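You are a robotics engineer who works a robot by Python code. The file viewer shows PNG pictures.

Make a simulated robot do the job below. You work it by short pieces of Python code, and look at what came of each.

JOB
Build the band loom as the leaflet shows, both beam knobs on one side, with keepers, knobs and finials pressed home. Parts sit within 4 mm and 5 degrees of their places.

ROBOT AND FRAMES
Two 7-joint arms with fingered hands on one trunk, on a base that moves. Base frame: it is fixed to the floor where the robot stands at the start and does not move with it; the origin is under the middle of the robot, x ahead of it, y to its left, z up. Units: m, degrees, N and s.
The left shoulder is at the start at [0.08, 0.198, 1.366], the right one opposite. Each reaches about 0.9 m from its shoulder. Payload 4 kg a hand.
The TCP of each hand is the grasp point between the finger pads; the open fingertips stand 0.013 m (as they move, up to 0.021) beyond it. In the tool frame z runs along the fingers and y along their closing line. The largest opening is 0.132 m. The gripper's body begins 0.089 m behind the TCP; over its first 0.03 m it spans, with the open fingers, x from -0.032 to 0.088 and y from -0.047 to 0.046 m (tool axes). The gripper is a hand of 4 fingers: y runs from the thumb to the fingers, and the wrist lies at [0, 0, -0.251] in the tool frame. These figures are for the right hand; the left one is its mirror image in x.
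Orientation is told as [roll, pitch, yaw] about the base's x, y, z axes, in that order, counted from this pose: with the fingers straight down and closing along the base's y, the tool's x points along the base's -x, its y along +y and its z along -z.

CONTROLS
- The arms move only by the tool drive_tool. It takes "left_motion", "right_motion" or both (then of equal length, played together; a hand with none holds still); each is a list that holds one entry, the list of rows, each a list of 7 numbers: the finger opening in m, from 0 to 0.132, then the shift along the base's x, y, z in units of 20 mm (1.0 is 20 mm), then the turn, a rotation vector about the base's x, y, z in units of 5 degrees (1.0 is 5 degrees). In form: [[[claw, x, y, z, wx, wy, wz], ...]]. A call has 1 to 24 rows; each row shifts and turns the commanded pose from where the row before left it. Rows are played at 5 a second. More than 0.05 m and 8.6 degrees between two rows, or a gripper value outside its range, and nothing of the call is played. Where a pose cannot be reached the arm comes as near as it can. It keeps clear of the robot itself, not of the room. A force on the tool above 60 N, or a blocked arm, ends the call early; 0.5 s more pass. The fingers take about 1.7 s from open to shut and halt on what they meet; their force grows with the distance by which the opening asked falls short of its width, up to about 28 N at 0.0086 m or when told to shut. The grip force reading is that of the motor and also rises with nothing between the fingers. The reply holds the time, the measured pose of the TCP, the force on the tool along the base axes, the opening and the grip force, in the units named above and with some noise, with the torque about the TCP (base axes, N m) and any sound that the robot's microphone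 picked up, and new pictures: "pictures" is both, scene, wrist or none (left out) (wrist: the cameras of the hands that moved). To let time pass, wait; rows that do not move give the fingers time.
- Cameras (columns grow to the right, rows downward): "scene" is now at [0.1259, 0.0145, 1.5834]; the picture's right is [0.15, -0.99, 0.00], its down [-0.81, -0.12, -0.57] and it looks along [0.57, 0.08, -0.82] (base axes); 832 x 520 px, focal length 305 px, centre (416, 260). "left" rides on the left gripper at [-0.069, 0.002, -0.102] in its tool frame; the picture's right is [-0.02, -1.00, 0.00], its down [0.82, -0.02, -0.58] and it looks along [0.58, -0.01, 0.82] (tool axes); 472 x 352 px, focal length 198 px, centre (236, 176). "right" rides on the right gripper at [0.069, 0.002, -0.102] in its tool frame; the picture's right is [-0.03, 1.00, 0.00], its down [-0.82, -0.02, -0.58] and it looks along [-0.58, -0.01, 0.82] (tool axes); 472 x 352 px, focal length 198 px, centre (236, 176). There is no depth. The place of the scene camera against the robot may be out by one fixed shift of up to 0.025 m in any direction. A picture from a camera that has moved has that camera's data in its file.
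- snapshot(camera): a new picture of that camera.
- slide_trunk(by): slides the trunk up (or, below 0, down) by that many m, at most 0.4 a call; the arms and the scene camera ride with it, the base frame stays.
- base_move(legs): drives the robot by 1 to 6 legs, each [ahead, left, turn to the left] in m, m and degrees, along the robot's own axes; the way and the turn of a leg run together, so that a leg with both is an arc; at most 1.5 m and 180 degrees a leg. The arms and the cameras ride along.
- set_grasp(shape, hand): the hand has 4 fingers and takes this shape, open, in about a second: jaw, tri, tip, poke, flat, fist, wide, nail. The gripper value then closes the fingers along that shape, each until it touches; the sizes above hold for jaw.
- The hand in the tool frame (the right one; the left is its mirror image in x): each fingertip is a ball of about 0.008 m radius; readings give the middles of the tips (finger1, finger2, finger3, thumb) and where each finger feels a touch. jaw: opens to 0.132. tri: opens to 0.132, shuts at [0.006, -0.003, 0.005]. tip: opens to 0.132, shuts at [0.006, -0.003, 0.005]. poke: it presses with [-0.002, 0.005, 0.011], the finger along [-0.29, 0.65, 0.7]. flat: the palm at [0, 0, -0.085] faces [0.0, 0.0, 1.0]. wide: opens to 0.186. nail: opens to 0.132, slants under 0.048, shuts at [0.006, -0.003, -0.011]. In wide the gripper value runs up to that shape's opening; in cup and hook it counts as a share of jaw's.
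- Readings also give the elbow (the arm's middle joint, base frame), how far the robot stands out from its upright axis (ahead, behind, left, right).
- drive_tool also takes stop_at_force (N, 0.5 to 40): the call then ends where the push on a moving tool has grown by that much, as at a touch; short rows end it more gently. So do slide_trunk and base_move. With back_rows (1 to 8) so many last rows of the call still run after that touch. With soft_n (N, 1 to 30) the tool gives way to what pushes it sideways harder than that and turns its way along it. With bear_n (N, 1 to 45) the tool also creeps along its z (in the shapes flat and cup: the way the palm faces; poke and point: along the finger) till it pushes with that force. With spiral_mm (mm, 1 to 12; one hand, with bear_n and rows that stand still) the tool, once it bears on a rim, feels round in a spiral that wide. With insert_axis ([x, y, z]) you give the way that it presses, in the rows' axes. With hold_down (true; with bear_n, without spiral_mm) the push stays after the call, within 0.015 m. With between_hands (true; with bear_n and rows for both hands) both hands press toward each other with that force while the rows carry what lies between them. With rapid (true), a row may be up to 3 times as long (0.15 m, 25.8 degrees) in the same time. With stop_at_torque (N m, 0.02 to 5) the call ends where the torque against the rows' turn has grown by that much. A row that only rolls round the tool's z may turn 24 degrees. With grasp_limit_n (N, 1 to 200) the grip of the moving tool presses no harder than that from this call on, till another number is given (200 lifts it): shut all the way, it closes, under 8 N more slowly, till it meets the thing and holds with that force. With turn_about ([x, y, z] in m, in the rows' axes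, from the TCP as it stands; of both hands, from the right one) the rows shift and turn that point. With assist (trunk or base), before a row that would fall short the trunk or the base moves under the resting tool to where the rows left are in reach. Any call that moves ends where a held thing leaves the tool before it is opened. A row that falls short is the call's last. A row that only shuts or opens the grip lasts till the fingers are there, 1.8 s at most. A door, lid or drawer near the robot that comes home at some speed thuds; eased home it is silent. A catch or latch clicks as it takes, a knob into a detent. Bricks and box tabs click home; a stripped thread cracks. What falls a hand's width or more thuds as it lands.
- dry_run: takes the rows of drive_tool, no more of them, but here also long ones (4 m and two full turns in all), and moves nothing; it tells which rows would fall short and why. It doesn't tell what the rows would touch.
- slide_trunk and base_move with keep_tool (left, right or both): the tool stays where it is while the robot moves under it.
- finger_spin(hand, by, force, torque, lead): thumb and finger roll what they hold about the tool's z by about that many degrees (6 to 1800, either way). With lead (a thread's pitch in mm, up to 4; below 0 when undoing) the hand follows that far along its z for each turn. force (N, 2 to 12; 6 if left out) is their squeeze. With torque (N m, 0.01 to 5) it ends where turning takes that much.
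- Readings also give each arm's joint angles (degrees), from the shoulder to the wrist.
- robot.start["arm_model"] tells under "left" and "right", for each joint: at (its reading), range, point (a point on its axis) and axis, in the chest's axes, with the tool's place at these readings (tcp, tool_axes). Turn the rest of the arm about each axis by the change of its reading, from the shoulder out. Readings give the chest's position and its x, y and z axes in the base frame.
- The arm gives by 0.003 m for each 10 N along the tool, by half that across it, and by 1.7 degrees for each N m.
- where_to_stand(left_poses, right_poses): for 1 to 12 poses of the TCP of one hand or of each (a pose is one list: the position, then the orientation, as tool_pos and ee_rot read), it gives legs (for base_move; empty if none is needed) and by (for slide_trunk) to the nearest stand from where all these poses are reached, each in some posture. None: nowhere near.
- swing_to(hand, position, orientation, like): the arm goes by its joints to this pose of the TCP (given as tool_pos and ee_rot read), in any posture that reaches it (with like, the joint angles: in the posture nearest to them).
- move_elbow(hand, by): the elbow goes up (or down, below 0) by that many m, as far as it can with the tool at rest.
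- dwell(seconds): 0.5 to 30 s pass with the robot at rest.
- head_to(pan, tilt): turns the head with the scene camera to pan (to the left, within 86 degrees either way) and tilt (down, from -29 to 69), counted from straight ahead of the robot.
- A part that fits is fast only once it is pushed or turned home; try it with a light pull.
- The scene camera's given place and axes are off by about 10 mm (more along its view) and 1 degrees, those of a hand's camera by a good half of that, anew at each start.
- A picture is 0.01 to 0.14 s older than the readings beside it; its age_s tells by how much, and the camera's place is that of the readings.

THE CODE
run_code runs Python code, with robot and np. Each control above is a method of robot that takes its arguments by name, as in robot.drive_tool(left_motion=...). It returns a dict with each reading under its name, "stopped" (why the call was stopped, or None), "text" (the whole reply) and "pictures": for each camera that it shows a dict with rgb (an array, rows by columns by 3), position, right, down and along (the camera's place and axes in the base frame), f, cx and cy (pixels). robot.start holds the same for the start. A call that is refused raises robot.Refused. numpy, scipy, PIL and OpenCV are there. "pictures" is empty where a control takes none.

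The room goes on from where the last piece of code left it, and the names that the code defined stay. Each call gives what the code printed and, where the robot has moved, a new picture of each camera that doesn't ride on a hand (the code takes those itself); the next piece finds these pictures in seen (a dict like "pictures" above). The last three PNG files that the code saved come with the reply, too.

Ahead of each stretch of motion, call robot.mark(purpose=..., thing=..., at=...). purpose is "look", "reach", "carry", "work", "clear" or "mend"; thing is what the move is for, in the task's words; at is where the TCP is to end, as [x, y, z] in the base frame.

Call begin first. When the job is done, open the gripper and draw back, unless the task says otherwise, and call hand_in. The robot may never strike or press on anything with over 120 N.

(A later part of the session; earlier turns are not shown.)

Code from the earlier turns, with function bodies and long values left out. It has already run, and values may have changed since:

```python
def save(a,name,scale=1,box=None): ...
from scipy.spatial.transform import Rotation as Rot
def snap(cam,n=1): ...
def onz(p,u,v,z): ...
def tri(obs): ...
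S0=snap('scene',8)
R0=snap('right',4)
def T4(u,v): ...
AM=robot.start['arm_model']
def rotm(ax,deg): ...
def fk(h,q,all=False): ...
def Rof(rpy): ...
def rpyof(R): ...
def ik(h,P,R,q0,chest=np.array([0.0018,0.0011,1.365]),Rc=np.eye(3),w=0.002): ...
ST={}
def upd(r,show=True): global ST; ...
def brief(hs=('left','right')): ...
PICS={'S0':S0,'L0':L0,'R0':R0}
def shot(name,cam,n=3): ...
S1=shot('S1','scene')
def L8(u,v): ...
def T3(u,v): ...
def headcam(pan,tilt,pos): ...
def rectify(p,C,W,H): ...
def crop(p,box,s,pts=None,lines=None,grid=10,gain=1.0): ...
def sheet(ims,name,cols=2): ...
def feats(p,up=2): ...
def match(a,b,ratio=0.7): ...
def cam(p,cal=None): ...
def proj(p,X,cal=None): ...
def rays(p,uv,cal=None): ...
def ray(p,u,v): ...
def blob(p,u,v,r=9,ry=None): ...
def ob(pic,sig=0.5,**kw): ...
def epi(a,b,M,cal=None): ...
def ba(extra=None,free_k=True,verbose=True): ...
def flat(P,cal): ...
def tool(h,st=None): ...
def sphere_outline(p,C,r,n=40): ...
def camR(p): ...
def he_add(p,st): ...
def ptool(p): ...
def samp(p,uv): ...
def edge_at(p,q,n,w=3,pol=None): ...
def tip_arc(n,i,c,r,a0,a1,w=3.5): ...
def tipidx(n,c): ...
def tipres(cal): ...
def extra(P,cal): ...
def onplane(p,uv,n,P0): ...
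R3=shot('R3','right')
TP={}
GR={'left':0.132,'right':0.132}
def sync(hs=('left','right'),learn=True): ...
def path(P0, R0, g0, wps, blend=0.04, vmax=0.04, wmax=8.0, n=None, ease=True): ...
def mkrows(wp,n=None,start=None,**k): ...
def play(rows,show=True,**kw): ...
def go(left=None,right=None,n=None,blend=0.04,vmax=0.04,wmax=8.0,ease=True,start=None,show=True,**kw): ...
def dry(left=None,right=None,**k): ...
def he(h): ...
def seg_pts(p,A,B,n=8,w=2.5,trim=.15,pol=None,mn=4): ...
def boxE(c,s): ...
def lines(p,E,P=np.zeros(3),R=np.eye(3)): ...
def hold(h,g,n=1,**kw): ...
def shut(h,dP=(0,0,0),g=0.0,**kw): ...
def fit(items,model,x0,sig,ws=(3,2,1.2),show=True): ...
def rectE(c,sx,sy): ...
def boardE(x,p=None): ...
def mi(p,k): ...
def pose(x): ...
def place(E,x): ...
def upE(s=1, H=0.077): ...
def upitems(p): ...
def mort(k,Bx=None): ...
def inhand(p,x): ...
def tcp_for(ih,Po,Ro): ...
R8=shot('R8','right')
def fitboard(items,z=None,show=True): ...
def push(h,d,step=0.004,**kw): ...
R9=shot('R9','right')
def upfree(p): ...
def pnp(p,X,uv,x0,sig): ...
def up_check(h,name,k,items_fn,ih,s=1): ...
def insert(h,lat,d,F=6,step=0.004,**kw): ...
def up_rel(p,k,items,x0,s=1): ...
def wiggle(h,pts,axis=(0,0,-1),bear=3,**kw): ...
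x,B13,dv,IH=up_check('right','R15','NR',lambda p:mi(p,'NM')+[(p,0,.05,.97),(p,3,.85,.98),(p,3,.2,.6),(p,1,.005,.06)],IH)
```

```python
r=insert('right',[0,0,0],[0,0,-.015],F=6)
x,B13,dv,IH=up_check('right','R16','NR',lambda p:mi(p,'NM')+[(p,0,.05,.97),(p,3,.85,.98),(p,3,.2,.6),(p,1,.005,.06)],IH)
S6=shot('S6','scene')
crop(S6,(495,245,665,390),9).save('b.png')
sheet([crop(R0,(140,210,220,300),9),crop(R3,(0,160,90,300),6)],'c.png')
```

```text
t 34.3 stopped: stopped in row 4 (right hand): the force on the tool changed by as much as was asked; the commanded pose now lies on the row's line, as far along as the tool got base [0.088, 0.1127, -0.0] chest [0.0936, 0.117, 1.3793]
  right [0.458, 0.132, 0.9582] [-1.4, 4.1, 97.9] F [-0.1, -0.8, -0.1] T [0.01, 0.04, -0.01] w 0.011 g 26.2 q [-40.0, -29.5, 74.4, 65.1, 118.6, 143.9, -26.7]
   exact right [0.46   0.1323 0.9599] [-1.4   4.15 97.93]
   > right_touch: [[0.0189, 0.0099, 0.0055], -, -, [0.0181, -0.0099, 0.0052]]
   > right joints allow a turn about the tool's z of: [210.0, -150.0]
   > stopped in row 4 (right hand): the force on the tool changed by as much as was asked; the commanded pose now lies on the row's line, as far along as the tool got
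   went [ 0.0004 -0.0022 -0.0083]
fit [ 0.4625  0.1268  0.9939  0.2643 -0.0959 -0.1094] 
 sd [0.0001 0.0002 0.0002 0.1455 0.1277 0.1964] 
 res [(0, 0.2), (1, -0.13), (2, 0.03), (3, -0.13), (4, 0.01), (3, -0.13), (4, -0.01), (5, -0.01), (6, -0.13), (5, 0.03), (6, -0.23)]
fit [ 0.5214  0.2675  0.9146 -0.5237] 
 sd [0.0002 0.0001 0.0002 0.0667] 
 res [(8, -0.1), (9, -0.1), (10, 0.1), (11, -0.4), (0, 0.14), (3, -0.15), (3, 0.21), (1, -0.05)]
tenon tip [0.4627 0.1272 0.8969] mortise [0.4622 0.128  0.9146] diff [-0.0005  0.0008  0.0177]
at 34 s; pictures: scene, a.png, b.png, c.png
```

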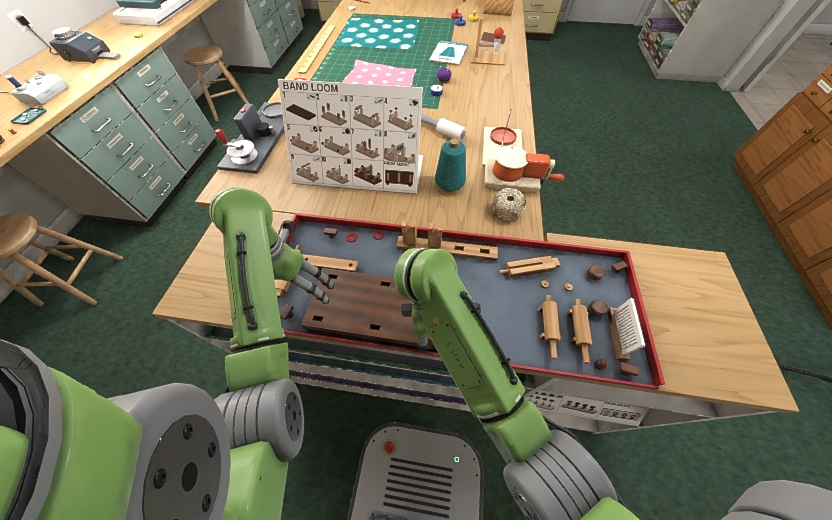

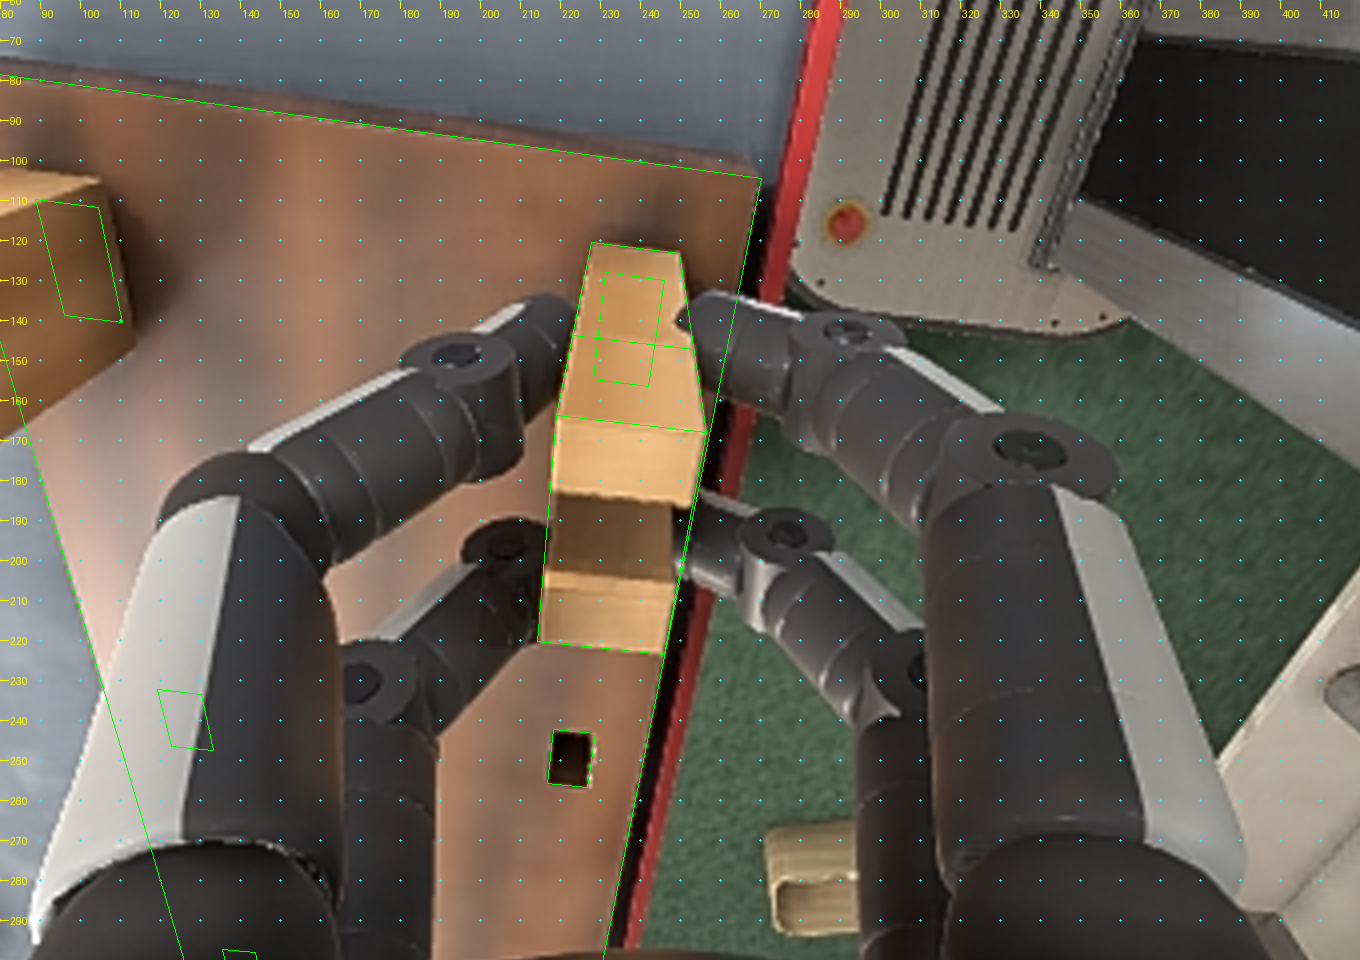

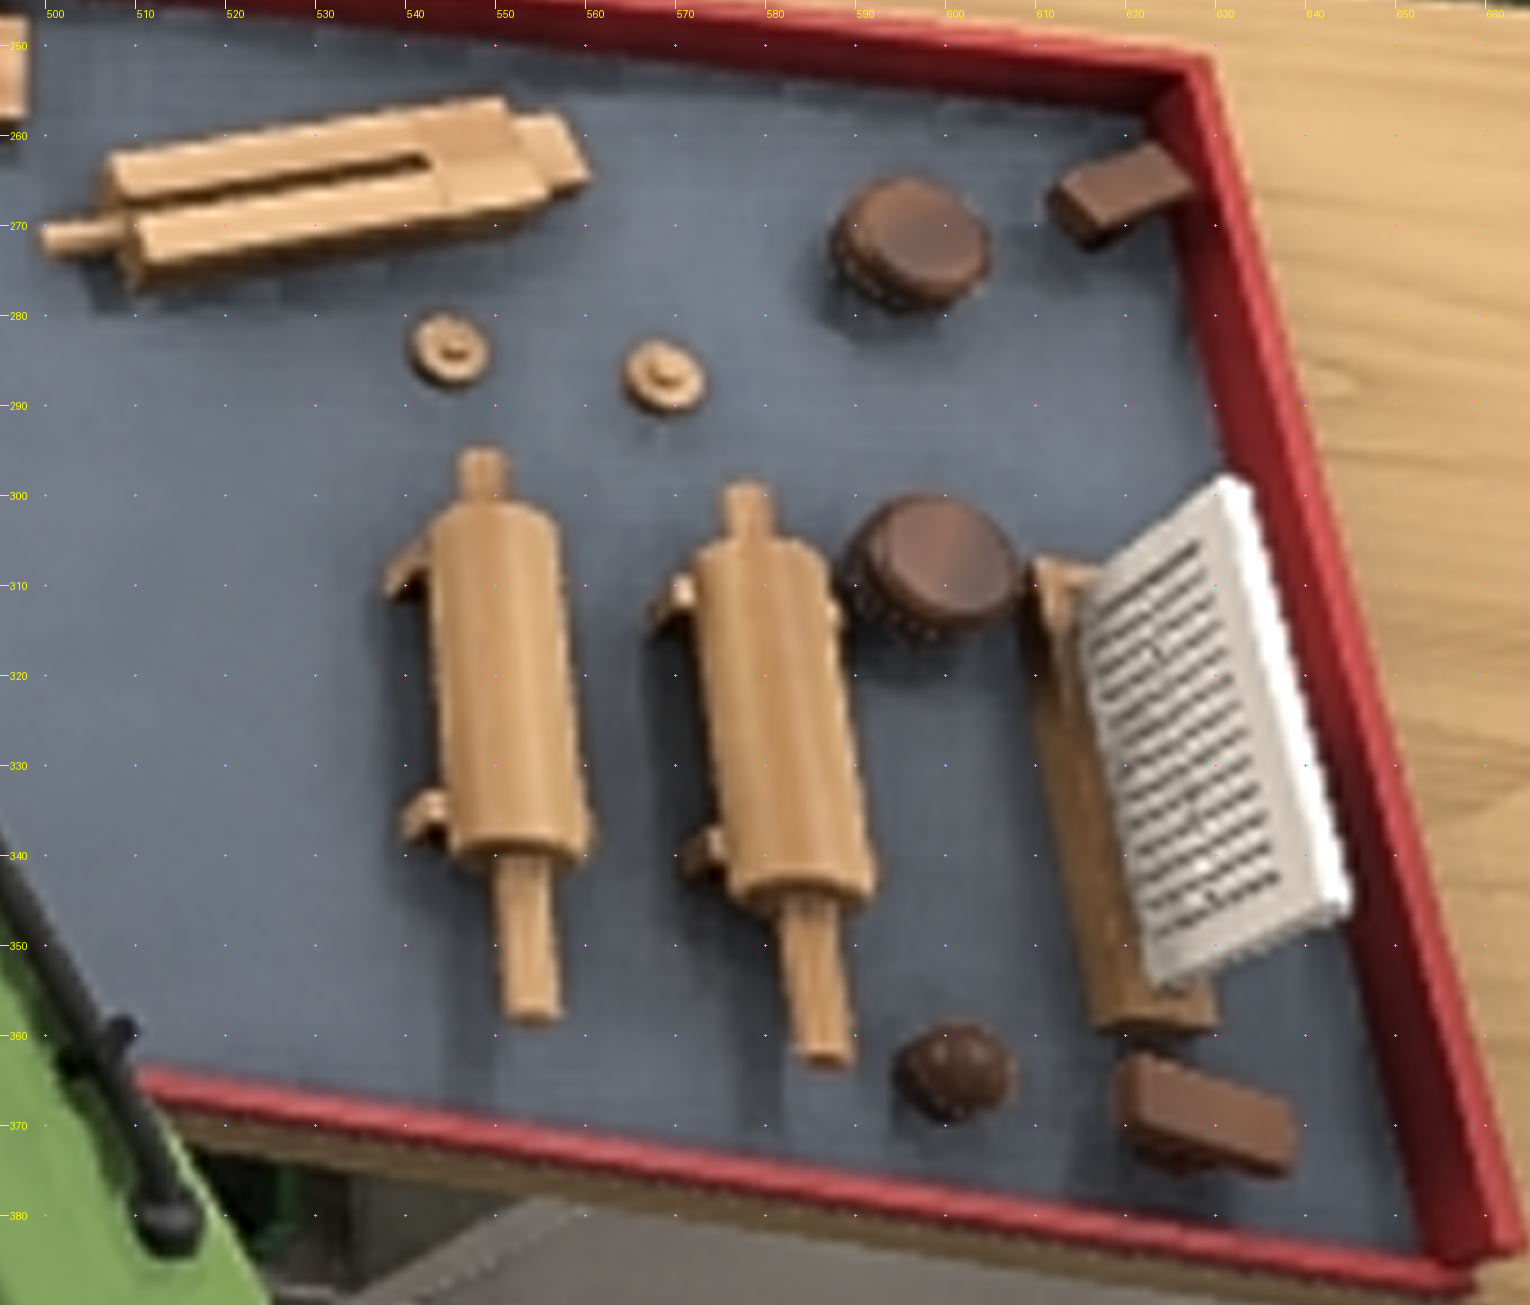

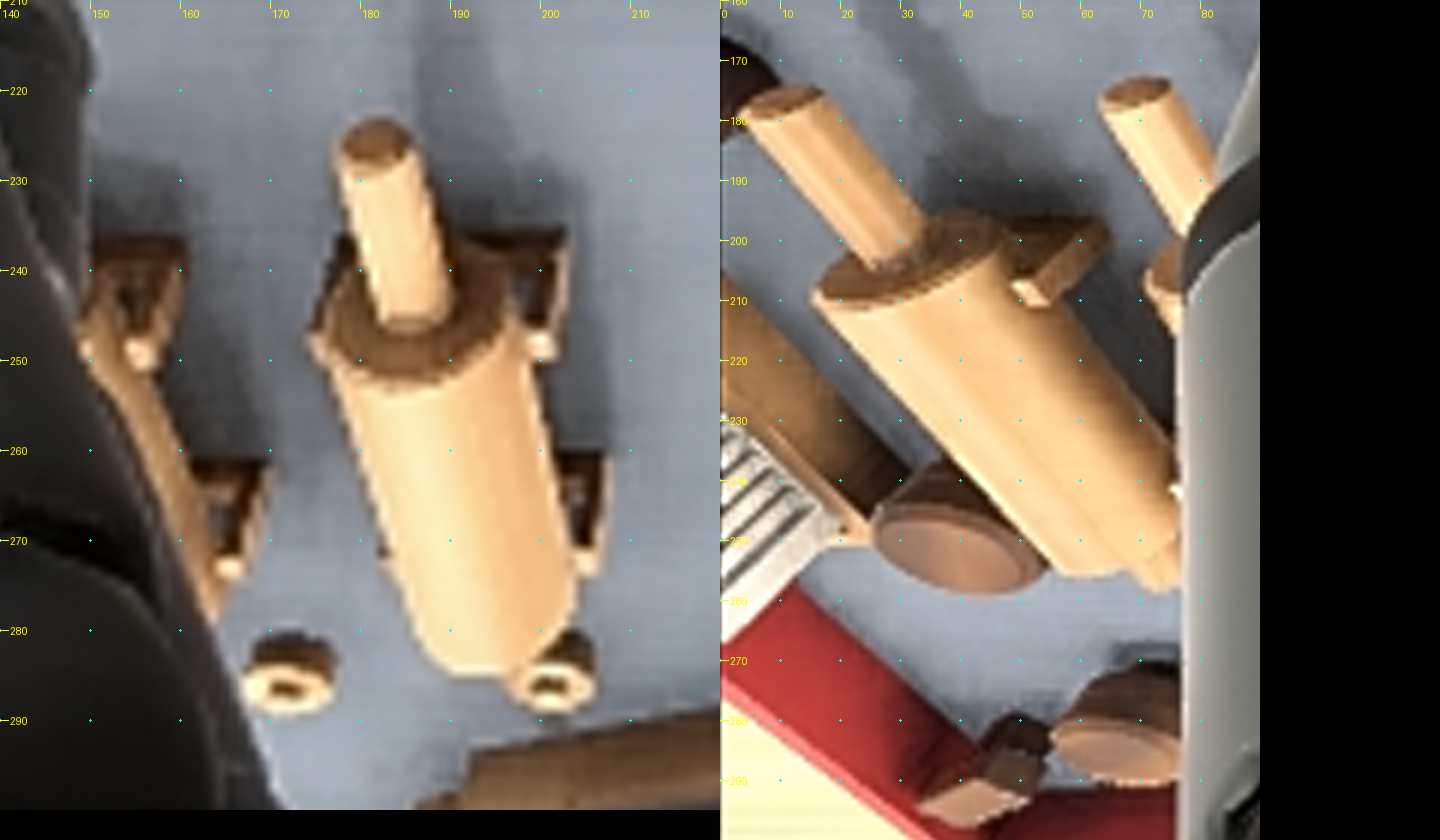

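```python
print('beam1 long end',tri([(R0,182,226),(R3,69.5,175),(S6,554,357.3)]),'short',tri([(S6,548.4,296.3),(S1,553.5,315.8),(S0,504.6,278.2)]))
print('beam2 long end',tri([(R3,11,177),(S6,586.5,362.5)]))
for q in [(548.4,296.3),(577.9,300.2),(552.5,339),(584,343.5)]: print(onz(S6,*q,.925))
robot.mark(purpose='clear',thing='second upright',at=[0.46,0.132,1.03])
hold('right',0.04,show=False)
robot.mark(purpose='reach',thing='third upright',at=[0.726,0.2475,1.02])
P=TP['right'][0]
WL=[([0.55,0.40,1.04],[0,0,-30],0.10),([0.726,0.2475,1.04],[0,0,-90],0.04),([0.726,0.2475,1.02],None,None)]
WR=[([P[0],P[1],1.035],None,0.045),([0.49,-0.05,1.04],[0,0,30],0.055),([0.525,-0.14,1.01],[0,0,0],0.055)]
dry(left=WL,right=WR)
```

```text
beam1 long end (array([ 0.4548, -0.1413,  0.9083]), [0.0011, 0.0012, 0.0012]) short (array([ 0.6078, -0.1417,  0.9079]), [0.0006, 0.0007, 0.0004])
beam2 long end (array([ 0.4548, -0.2112,  0.9086]), [0.0002, 0.0002])
[ 0.5987 -0.1345  0.925 ]
[ 0.5986 -0.2039  0.925 ]
[ 0.4915 -0.1353  0.925 ]
[ 0.4915 -0.2036  0.925 ]
16 rows; every row is in reach
left fingertips at the last pose, as now bent (base frame): [[0.798, 0.229, 1.014], [0.798, 0.265, 1.014], [0.65, 0.266, 1.014], [0.65, 0.23, 1.014]]
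right fingertips at the last pose, as now bent (base frame): [[0.505, -0.111, 1.003], [0.541, -0.112, 1.003], [0.541, -0.166, 1.003], [0.505, -0.167, 1.003]]
at 36 s; pictures: scene
```

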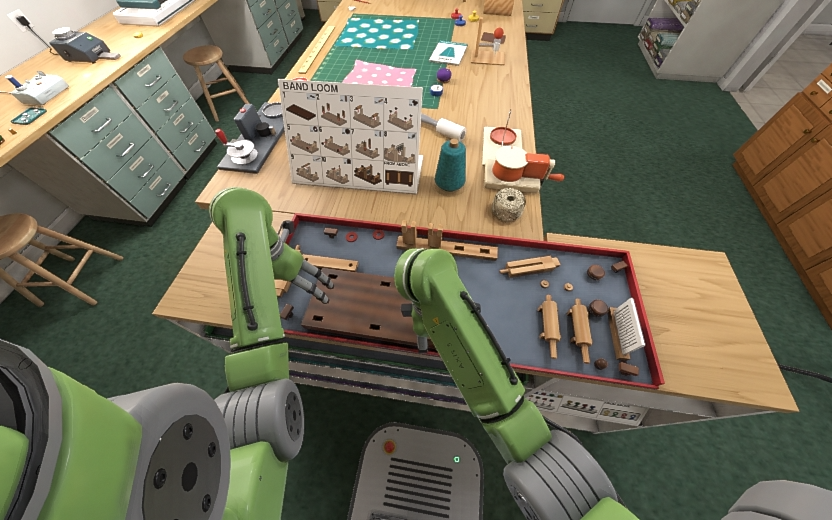

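```python
go(left=WL,right=WR,blend=0.03)
L3=shot('L3','left');R17=shot('R17','right');S7=shot('S7','scene')
save(L3['rgb'],'a.png',3);save(R17['rgb'],'b.png',3)
```

```text
t 38.3 stopped: None base [0.088, 0.1127, -0.0] chest [0.0952, 0.1172, 1.384]
  left [0.5839, 0.3707, 1.039] [0.1, 0.2, -41.7] F [0.9, -0.3, 0.7] T [0.0, -0.01, -0.01] w 0.0854 g 0.2 q [8.0, -15.6, 82.8, 48.6, 66.9, -156.2, 107.5]
  right [0.4716, 0.0601, 1.034] [-1.9, 2.2, 70.4] F [0.7, -0.1, -0.6] T [0.0, -0.01, 0.01] w 0.0502 g 0.0 q [-27.8, -39.8, 89.7, 67.9, 102.9, 163.4, -28.1]
   exact left [0.584  0.3703 1.0401] [  0.09   0.2  -41.74]
   exact right [0.471  0.0616 1.0328] [-1.94  2.07 70.37]
   > right hand out of reach, approached as far as the arm can: row 7 (row 7: joint 3, 6 at its end (1 is at the shoulder); short by 0.021 m and 8.0 degrees)
   > left joints allow a turn about the tool's z of: [280.0, -70.0]
   > right joints allow a turn about the tool's z of: [200.0, -140.0]
at 38 s; pictures: scene, a.png, b.png
```

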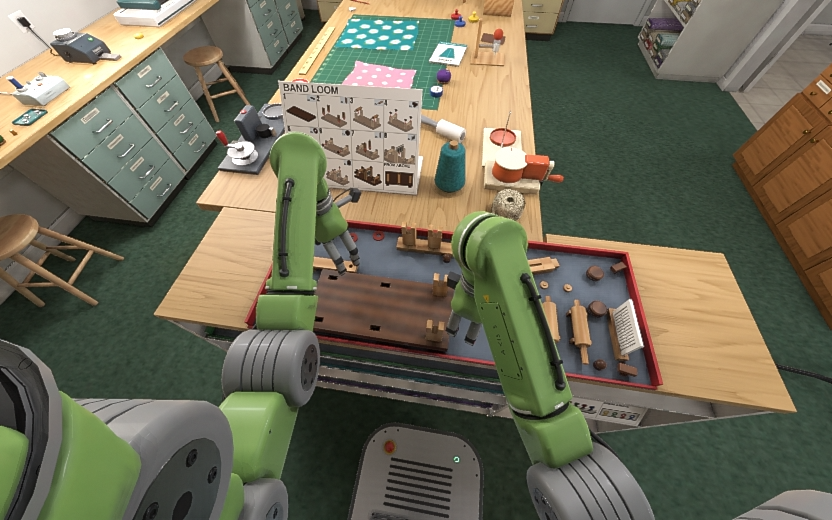

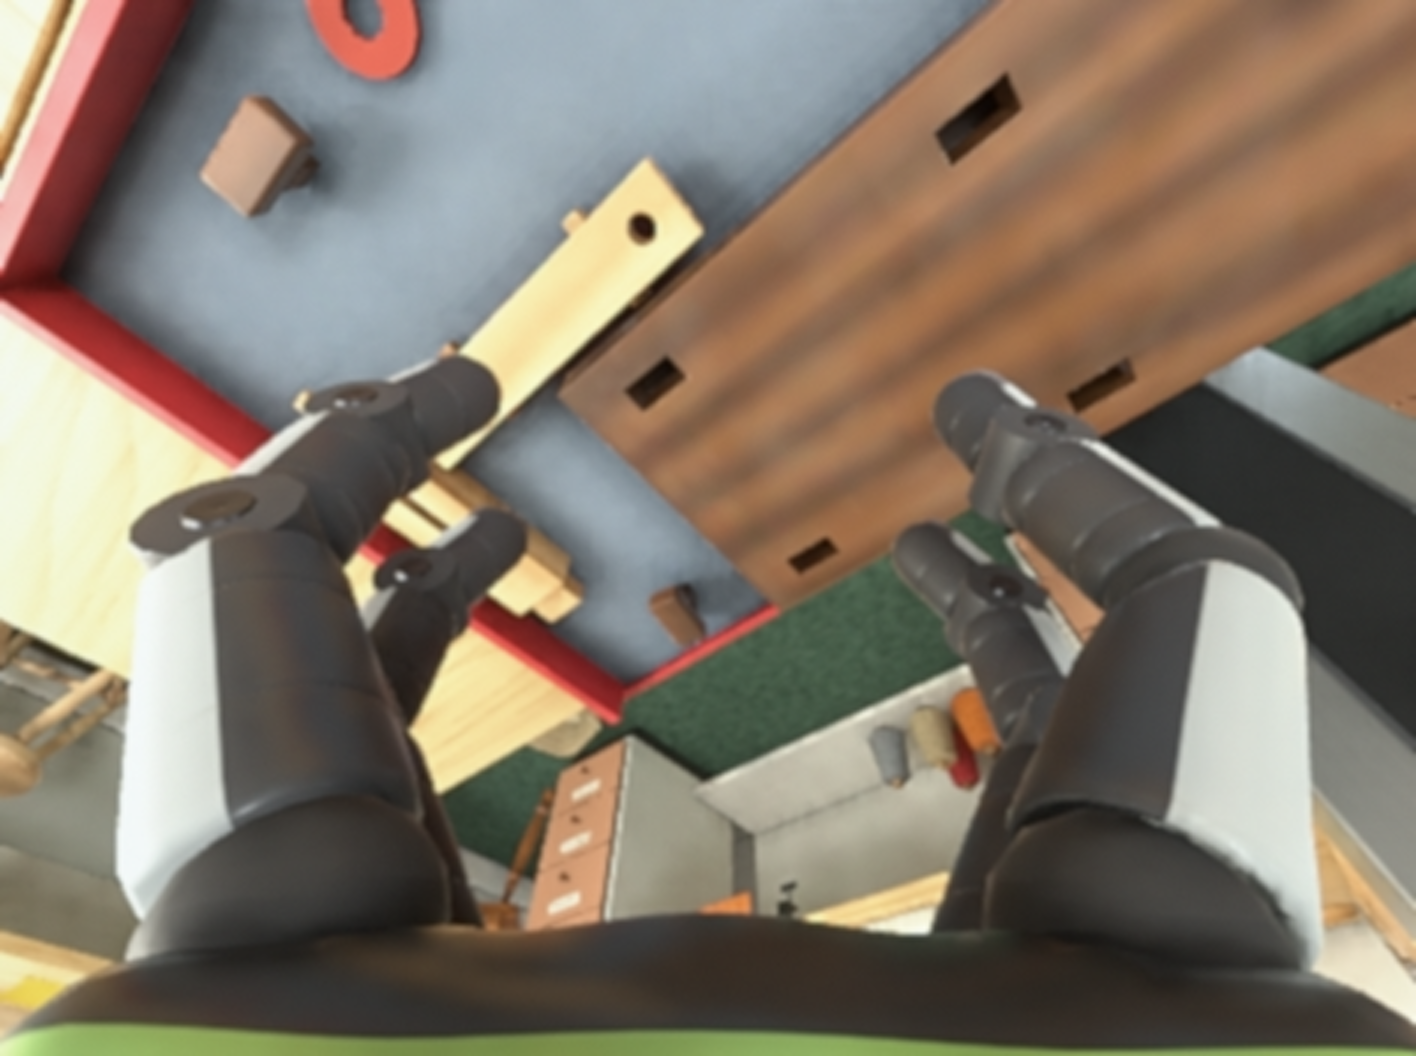

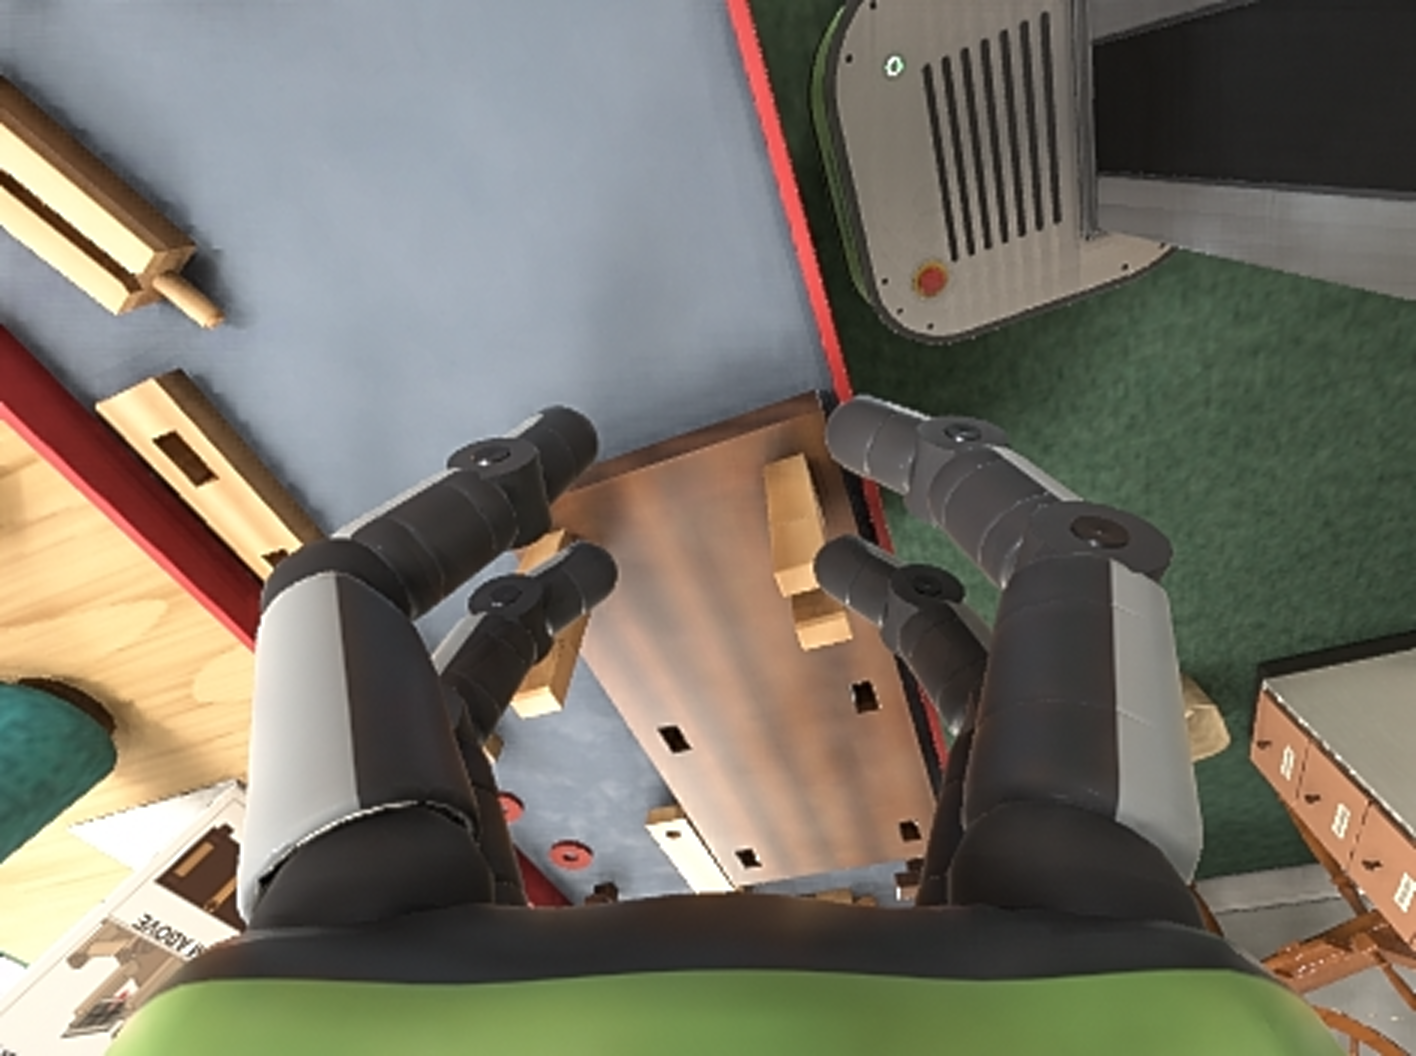

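```python
GR['left']=0.0854;GR['right']=0.0502
def chest():
    return np.array(ST['chest position']),np.array(ST['chest axes']).T
def margin(h,P,R,q0=None,ch=None):
    c,Rc=chest();c=c if ch is None else np.array(ch,float)
    R=Rof(R) if np.size(R)==3 else R
    q0=np.array(ST[h+'_joint angles'] if q0 is None else q0,float)
    q,e=ik(h,P,R,q0,c,Rc);return q,e
for pitch in (0,-10,-20):
  print('pitch',pitch)
  for dz in (-0.52,-0.46,-0.42,-0.38,-0.34,-0.30,-0.26):
    ok=[d for d in np.arange(.15,.76,.025) if margin('right',[.174+d,-.08,1.384+dz],[0,pitch,0])[1]<0.5]
    print(dz,np.round([min(ok),max(ok)],3) if ok else None)
```

```text
pitch 0
-0.52 [0.15  0.575]
-0.46 [0.15 0.6 ]
-0.42 [0.15 0.6 ]
-0.38 [0.175 0.625]
-0.34 [0.35  0.625]
-0.3 [0.425 0.625]
-0.26 [0.475 0.625]
pitch -10
-0.52 [0.15  0.625]
-0.46 [0.15 0.65]
-0.42 [0.15 0.65]
-0.38 [0.15  0.675]
-0.34 [0.15  0.675]
-0.3 [0.275 0.675]
-0.26 [0.425 0.675]
pitch -20
-0.52 [0.15 0.65]
-0.46 [0.15  0.675]
-0.42 [0.15 0.7 ]
-0.38 [0.175 0.7  ]
-0.34 [0.2 0.7]
-0.3 [0.2   0.725]
-0.26 [0.25  0.725]
at 38 s; pictures: none, as the robot has not moved
```

```python
def play(rows,show=True,**kw):
    n=len(next(iter(rows.values())));parts=-(-n//24);cut=np.linspace(0,n,parts+1).round().astype(int)
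    for a,b in zip(cut[:-1],cut[1:]):
        r=robot.drive_tool(**{h+'_motion':[[list(map(float,x)) for x in rows[h][a:b]]] for h in rows},**kw)
        short=bool(r['stopped']) or 'out of reach' in r['text']
        for h in rows:
            const=len({round(x[0],5) for x in rows[h][a:b]})==1
            GR[h]=rows[h][b-1][0] if (const or not short) else r[h+'_gripper_width']
        if short: break
    upd(r,False);sync(learn=False);r['short']=short
    if show or 'out of reach' in r['text']:
        brief(list(rows))
        for h in rows: print('   exact',h,TP[h][0],rpyof(TP[h][1]).round(2))
        std=('time_s','left_','right_','trunk','robot x','stands','chest','head','left joints','right joints','stopped')
        for l in r['text'].split('\n'):
            if not l.startswith(std) or 'touch' in l or 'mean' in l: print('   >',l)
    return r
def check(h,wps,ch=None,**k):
    P,R=TP[h];q=np.array(ST[h+'_joint angles']);rows=mkrows({h:wps},**k)[h];lo,hi=np.array(AM[h]['range']).T;worst=0;mm=999
    for x in rows:
        P=P+np.array(x[1:4])*.02;R=Rot.from_rotvec(np.radians(np.array(x[4:])*5)).as_matrix()@R
        q,e=margin(h,P,R,q,ch);worst=max(worst,e);mm=min(mm,np.minimum(q-lo,hi-q)[4:].min())
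    print('check',h,len(rows),'rows, worst error',round(worst,1),'wrist margin',round(mm),'end q',q.round());return worst
ob('L3',.5,mFM=blob(L3,326,39.5,19,19),mFL=blob(L3,218,127,13,12),mNL=blob(L3,271,185,11,9),mNM=blob(L3,367.5,128,14,12),barR=blob(L3,214,76,7))
ob('R17',.5,mFM=blob(R17,225,246.3,8,7),mNM=blob(R17,288,232,7,8),mFL=blob(R17,249.5,286,6,5),mNL=blob(R17,303,277,6,5),wash1=(190.5,285))
for c,r_,a0,a1 in [((152,133),14.5,-50,80),((163,181),12,-50,80),((325,138),14,100,220),((309,186),11.5,100,220)]: print(len(tip_arc('L3',tipidx('L3',c),c,r_,a0,a1,2.5)))
ba(extra)
WL=[([0.726,0.2475,1.035],[0,0,-90],0.04),([0.726,0.2475,1.02],None,None)]
WR=[([0.50,-0.04,1.005],[0,0,35],0.055),([0.525,-0.141,0.99],[0,0,0],0.055)]
check('left',WL);check('right',WR)
```

```text
12
12
12
11
scene rot deg [ 1.0151 -0.8799 -0.6136] mm [-0.1664 -2.6768  0.0856  7.2249 -1.1431  9.1843] [ 0.0076 -0.002 ] 
    sd [0.097 0.058 0.058 2.158 2.935 5.68  1.068 2.066 5.559 0.004 0.002]
left rot deg [-0.3121 -0.1772 -0.7392] mm [-0.4168  3.128  -1.5503  0.      0.      0.    ] [-0.0005  0.0018] 
    sd [0.199 0.195 0.111 0.576 0.51  0.603 0.001 0.001 0.001 0.003 0.003]
right rot deg [0.6793 0.1088 0.2038] mm [ -1.9897   0.45   -11.2322   0.      -0.       0.    ] [-0.0028  0.0021] 
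    sd [0.118 0.103 0.072 0.34  0.359 0.685 0.001 0.001 0.001 0.003 0.002]
bFR [0.5975 0.0921 0.9133] [1.  0.7 0.7] [('S1', [0.2, 0.3]), ('R1', [0.2, 0.4]), ('S0', [0.0, 0.2])]
bNL [0.4418 0.4414 0.9134] [0.6 0.7 0.7] [('S1', [-0.3, 0.4]), ('L0', [0.1, -0.2])]
bNR [0.4394 0.0936 0.9131] [0.9 0.5 0.7] [('R1', [0.2, 0.7]), ('R4', [0.9, 0.2])]
barL [0.6259 0.496  0.905 ] [1.1 1.7 1.7] [('R4', [0.0, -0.0]), ('S1', [-0.0, -0.0])]
barR [0.624  0.3721 0.9059] [0.6 0.6 1.1] [('S1', [-0.0, 0.2]), ('R1', [-0.3, 0.0]), ('R4', [0.8, 0.3]), ('L3', [-0.3, -0.0])]
mFL [0.5792 0.4055 0.9134] [0.4 0.4 0.6] [('S0', [-0.1, 0.0]), ('L1', [-0.4, -0.3]), ('R4', [0.8, 0.4]), ('L3', [0.4, -0.2]), ('R17', [-0.4, -0.4])]
mFM [0.5783 0.2663 0.9134] [0.4 0.4 0.6] [('S0', [-0.2, -0.0]), ('S1', [0.0, -0.1]), ('S2', [0.0, -0.0]), ('R0', [-1.0, -0.3]), ('R4', [1.1, 0.5]), ('S3', [0.1, -0.0]), ('L3', [-0.3, 0.2]), ('R17', [-0.5, -0.4])]
mFR [0.5776 0.127  0.9133] [0.6 0.5 0.7] [('S0', [-0.1, -0.0]), ('S1', [0.1, -0.1]), ('S3', [0.3, 0.1]), ('R3', [0.4, 0.0])]
mNL [0.4631 0.4065 0.9135] [0.4 0.4 0.6] [('S1', [0.0, -0.1]), ('L0', [-0.2, 0.2]), ('L1', [-0.2, -0.5]), ('S3', [0.0, 0.1]), ('L3', [0.1, -0.0]), ('R17', [-0.1, -0.6])]
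mNM [0.4626 0.267  0.9135] [0.4 0.4 0.6] [('S1', [-0.1, -0.1]), ('S2', [0.1, -0.1]), ('L0', [-1.1, 0.1]), ('S3', [0.1, -0.0]), ('R3', [-0.1, -0.1]), ('L3', [0.3, 0.1]), ('R17', [-0.8, -0.6])]
mNR [0.4617 0.1278 0.9133] [0.5 0.4 0.6] [('S0', [-0.1, -0.3]), ('R4', [0.4, -0.1]), ('S3', [0.1, -0.1]), ('R3', [0.1, -0.1])]
rackFR [ 0.7438 -0.0165  0.9022] [0.7 0.6 2.1] [('R4', [-0.0, 0.0]), ('S1', [-0.2, -0.1]), ('S3', [0.2, 0.1])]
rackNR [ 0.7078 -0.0164  0.9005] [0.6 0.5 1.2] [('S1', [-0.2, 0.4]), ('R1', [0.2, 0.5]), ('R4', [-0.1, -0.1]), ('S3', [0.0, 0.5])]
tan2 [ 0.6532 -0.2025  0.8887] [2.3 1.4 2.2] [('R0', [-0.3, 0.1]), ('S0', [0.0, 0.2]), ('S1', [-0.3, -0.1])]
u4a [0.7169 0.0014 0.9819] [0.4 0.6 1.4] [('R4', [-0.1, 0.1]), ('S1', [0.4, 0.1]), ('S0', [-0.1, 0.1]), ('S2', [0.1, 0.1])]
u4b [0.7166 0.0372 0.9829] [0.5 0.8 1.3] [('R4', [0.2, -0.3]), ('S1', [-0.2, -0.3]), ('S0', [-0.1, -0.2]), ('S2', [-0.5, -0.1])]
wash1 [0.7263 0.4004 0.8903] [1.8 1.6 1.7] [('R1', [-0.2, 0.2]), ('R0', [-0.2, 0.0]), ('S0', [-0.3, 0.3]), ('S1', [-0.2, 0.2]), ('R17', [-0.1, 0.2])]
wash2 [0.7493 0.3253 0.8884] [1.1 1.2 1.5] [('R0', [0.1, -0.5]), ('S0', [0.2, -0.2]), ('S1', [0.1, -0.3]), ('R4', [0.1, 0.1])]
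S0 S1 482 0.16411381826623175
S0 S2 168 0.1836018803148074
check left 8 rows, worst error 0.0 wrist margin 8 end q [  -7.   31.   35.   43.   54. -140.   61.]
check right 11 rows, worst error 0.0 wrist margin 1 end q [  9. -24.  66.  76. 107. 163.   7.]
at 38 s; pictures: none, as the robot has not moved
```

```python
WR=[([0.50,-0.04,0.995],[0,-3,35],0.055),([0.535,-0.141,0.965],[0,0,0],0.055)]
check('right',WR)
go(left=WL,right=WR,blend=0.03)
L4=shot('L4','left');R18=shot('R18','right')
save(L4['rgb'],'a.png',3);save(R18['rgb'],'b.png',3)
```

```text
check right 11 rows, worst error 0.0 wrist margin 1 end q [  9. -17.  53.  81. 109. 160.  10.]
t 41.8 stopped: None base [0.088, 0.1127, -0.0] chest [0.0939, 0.1151, 1.3836]
  left [0.7229, 0.2461, 1.0202] [-0.1, -0.4, -90.0] F [0.9, 0.3, 0.5] T [0.03, 0.0, 0.0] w 0.0401 g 0.1 q [-6.5, 28.1, 46.0, 31.9, 50.3, -134.5, 56.7]
  right [0.5352, -0.1439, 0.9655] [0.2, 0.2, 0.1] F [-0.6, -0.5, 0.0] T [-0.01, 0.02, -0.01] w 0.0546 g 0.2 q [9.6, -23.3, 65.6, 71.4, 118.0, 150.3, 18.1]
   exact left [0.7259 0.2471 1.0215] [ -0.08  -0.32 -90.  ]
   exact right [ 0.5365 -0.1422  0.9648] [0.06 0.11 0.04]
at 42 s; pictures: scene, a.png, b.png
```

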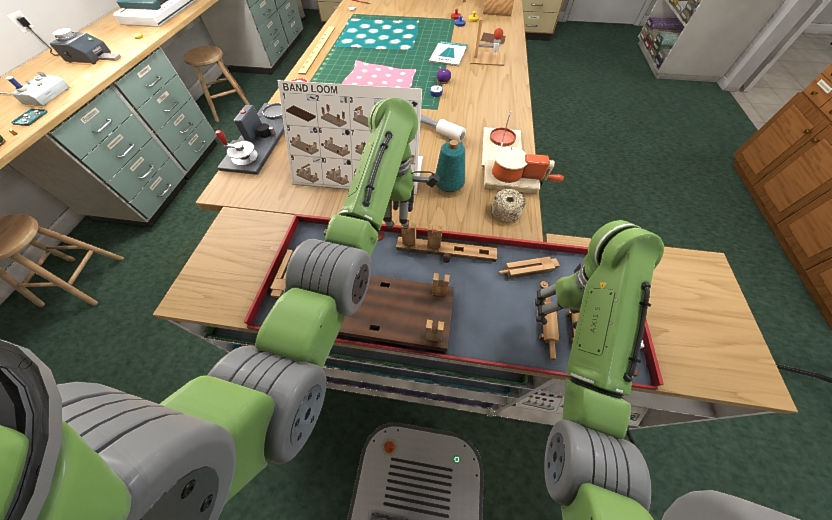

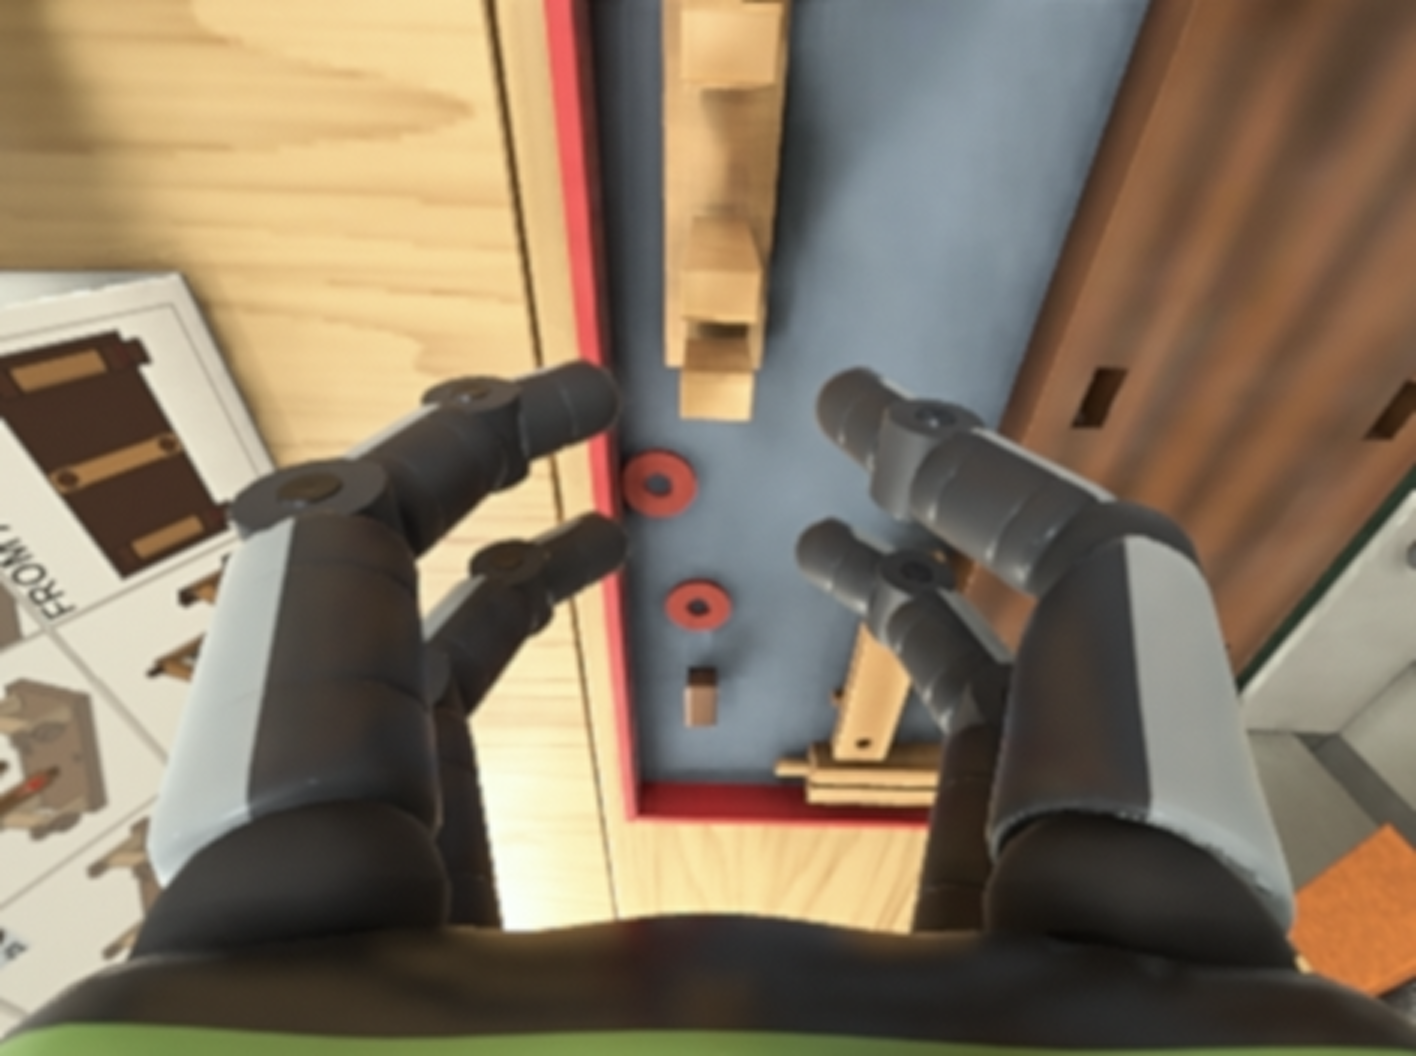

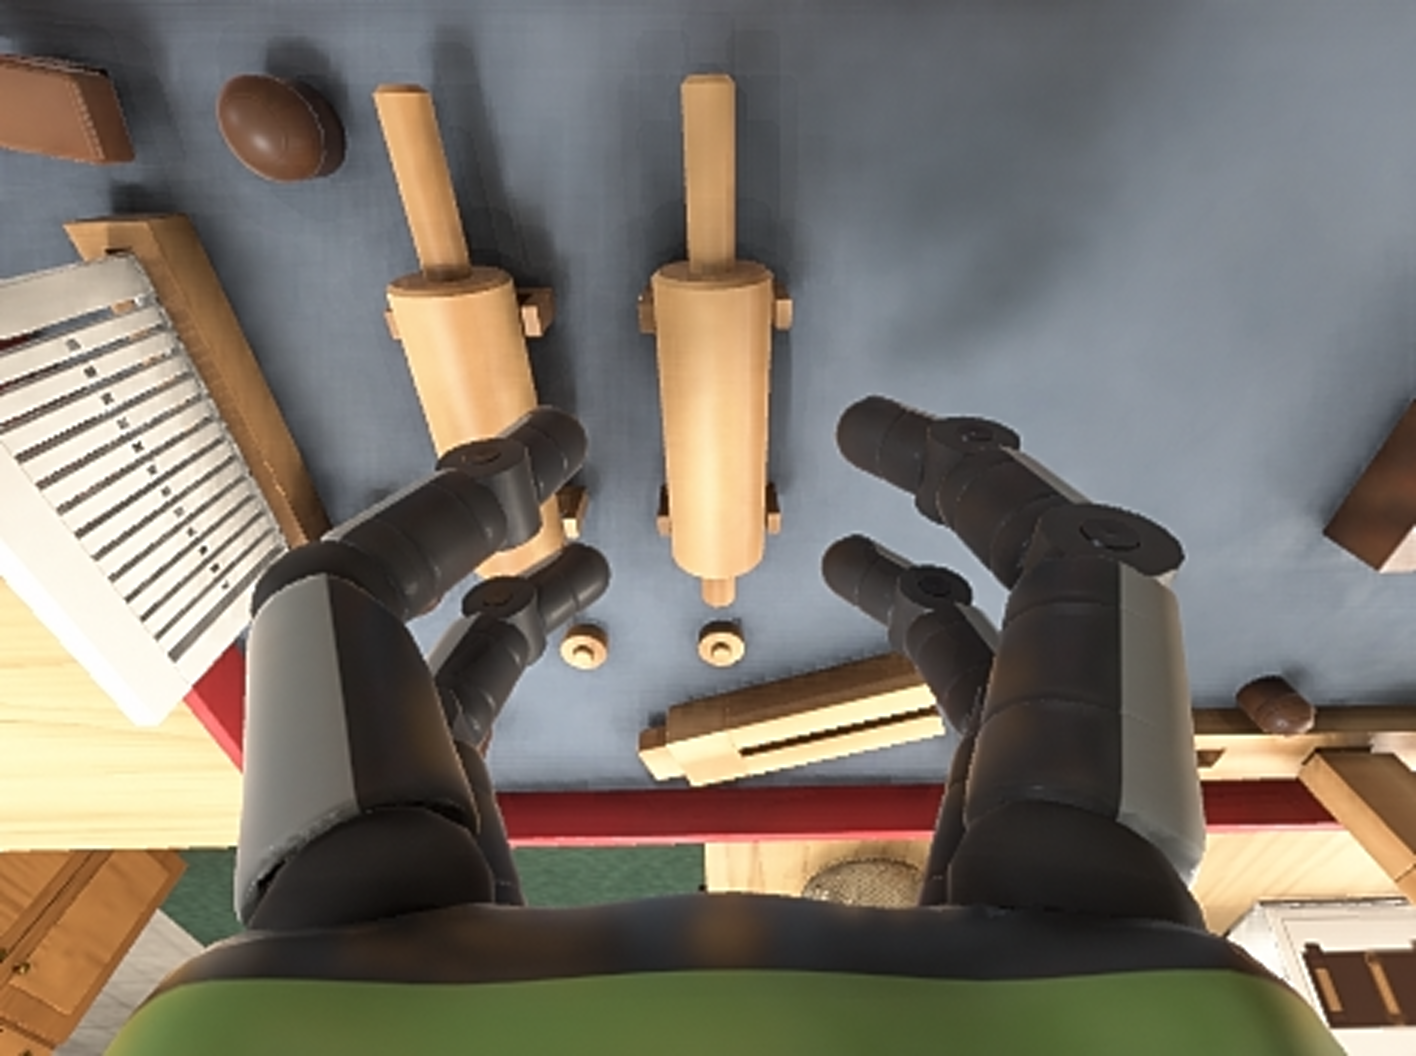

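```python
x,d=fit([(L4,0),(L4,1),(L4,2),(L4,5,.03,.25),(L4,6,.03,.25),(L4,5,.75,.97),(L4,6,.75,.97)],lambda x,p:place(upE(1,.078),x),[.726,.2295,.985,0,0,0],[.002,.002,.0005,.3,.3,1],ws=(2.5,1.5,1))
I1=crop(L4,(200,55,280,150),8,lines=lines(L4,place(upE(1,.078),x)))
robot.mark(purpose='reach',thing='third upright',at=[x[0],x[1]+.018,0.953])
go(left=[([x[0],x[1]+.018,0.953],[0,0,-90],0.032)],vmax=0.025)
L5=shot('L5','left')
x,d=fit(upfree(L5),lambda x,p:place(upE(),x),[x[0],x[1],.985,0,0,0],[.002,.002,.0007,.5,.5,1],ws=(3,1.5,1))
print(x[:3]-TP['left'][0])
sheet([I1,crop(L5,(180,60,300,210),6,lines=lines(L5,place(upE(),x)))],'a.png')
```

```text
fit [0.7257 0.2286 0.9848 1.0509 0.0139 0.2063] 
 sd [0.0001 0.0002 0.0004 0.1845 0.3001 0.2881] 
 res [(0, -0.07), (1, 0.15), (2, -0.19), (5, -0.17), (6, 0.14), (5, -0.09), (6, 0.07)]
t 43.1 stopped: None base [0.088, 0.1127, -0.0] chest [0.094, 0.116, 1.3774]
  left [0.725, 0.2445, 0.9502] [-0.3, 0.2, -89.9] F [-0.2, -1.3, -0.5] T [0.0, -0.03, 0.03] w 0.0309 g 0.1 q [-6.9, 28.6, 35.7, 35.0, 42.7, -123.5, 49.9]
   exact left [0.7248 0.2458 0.9514] [ -0.44   0.1  -90.01]
fit [ 0.7254  0.2285  0.9854 -0.1004  0.6506  0.4173] 
 sd [0.0001 0.0002 0.0002 0.1241 0.198  0.2332] 
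 res [(0, 0.22), (1, -0.25), (2, 0.09), (3, -0.31), (4, 0.46), (5, 0.26), (6, -0.47), (5, 0.16), (6, -0.18)]
[ 0.0006 -0.0173  0.034 ]
at 43 s; pictures: scene, a.png
```

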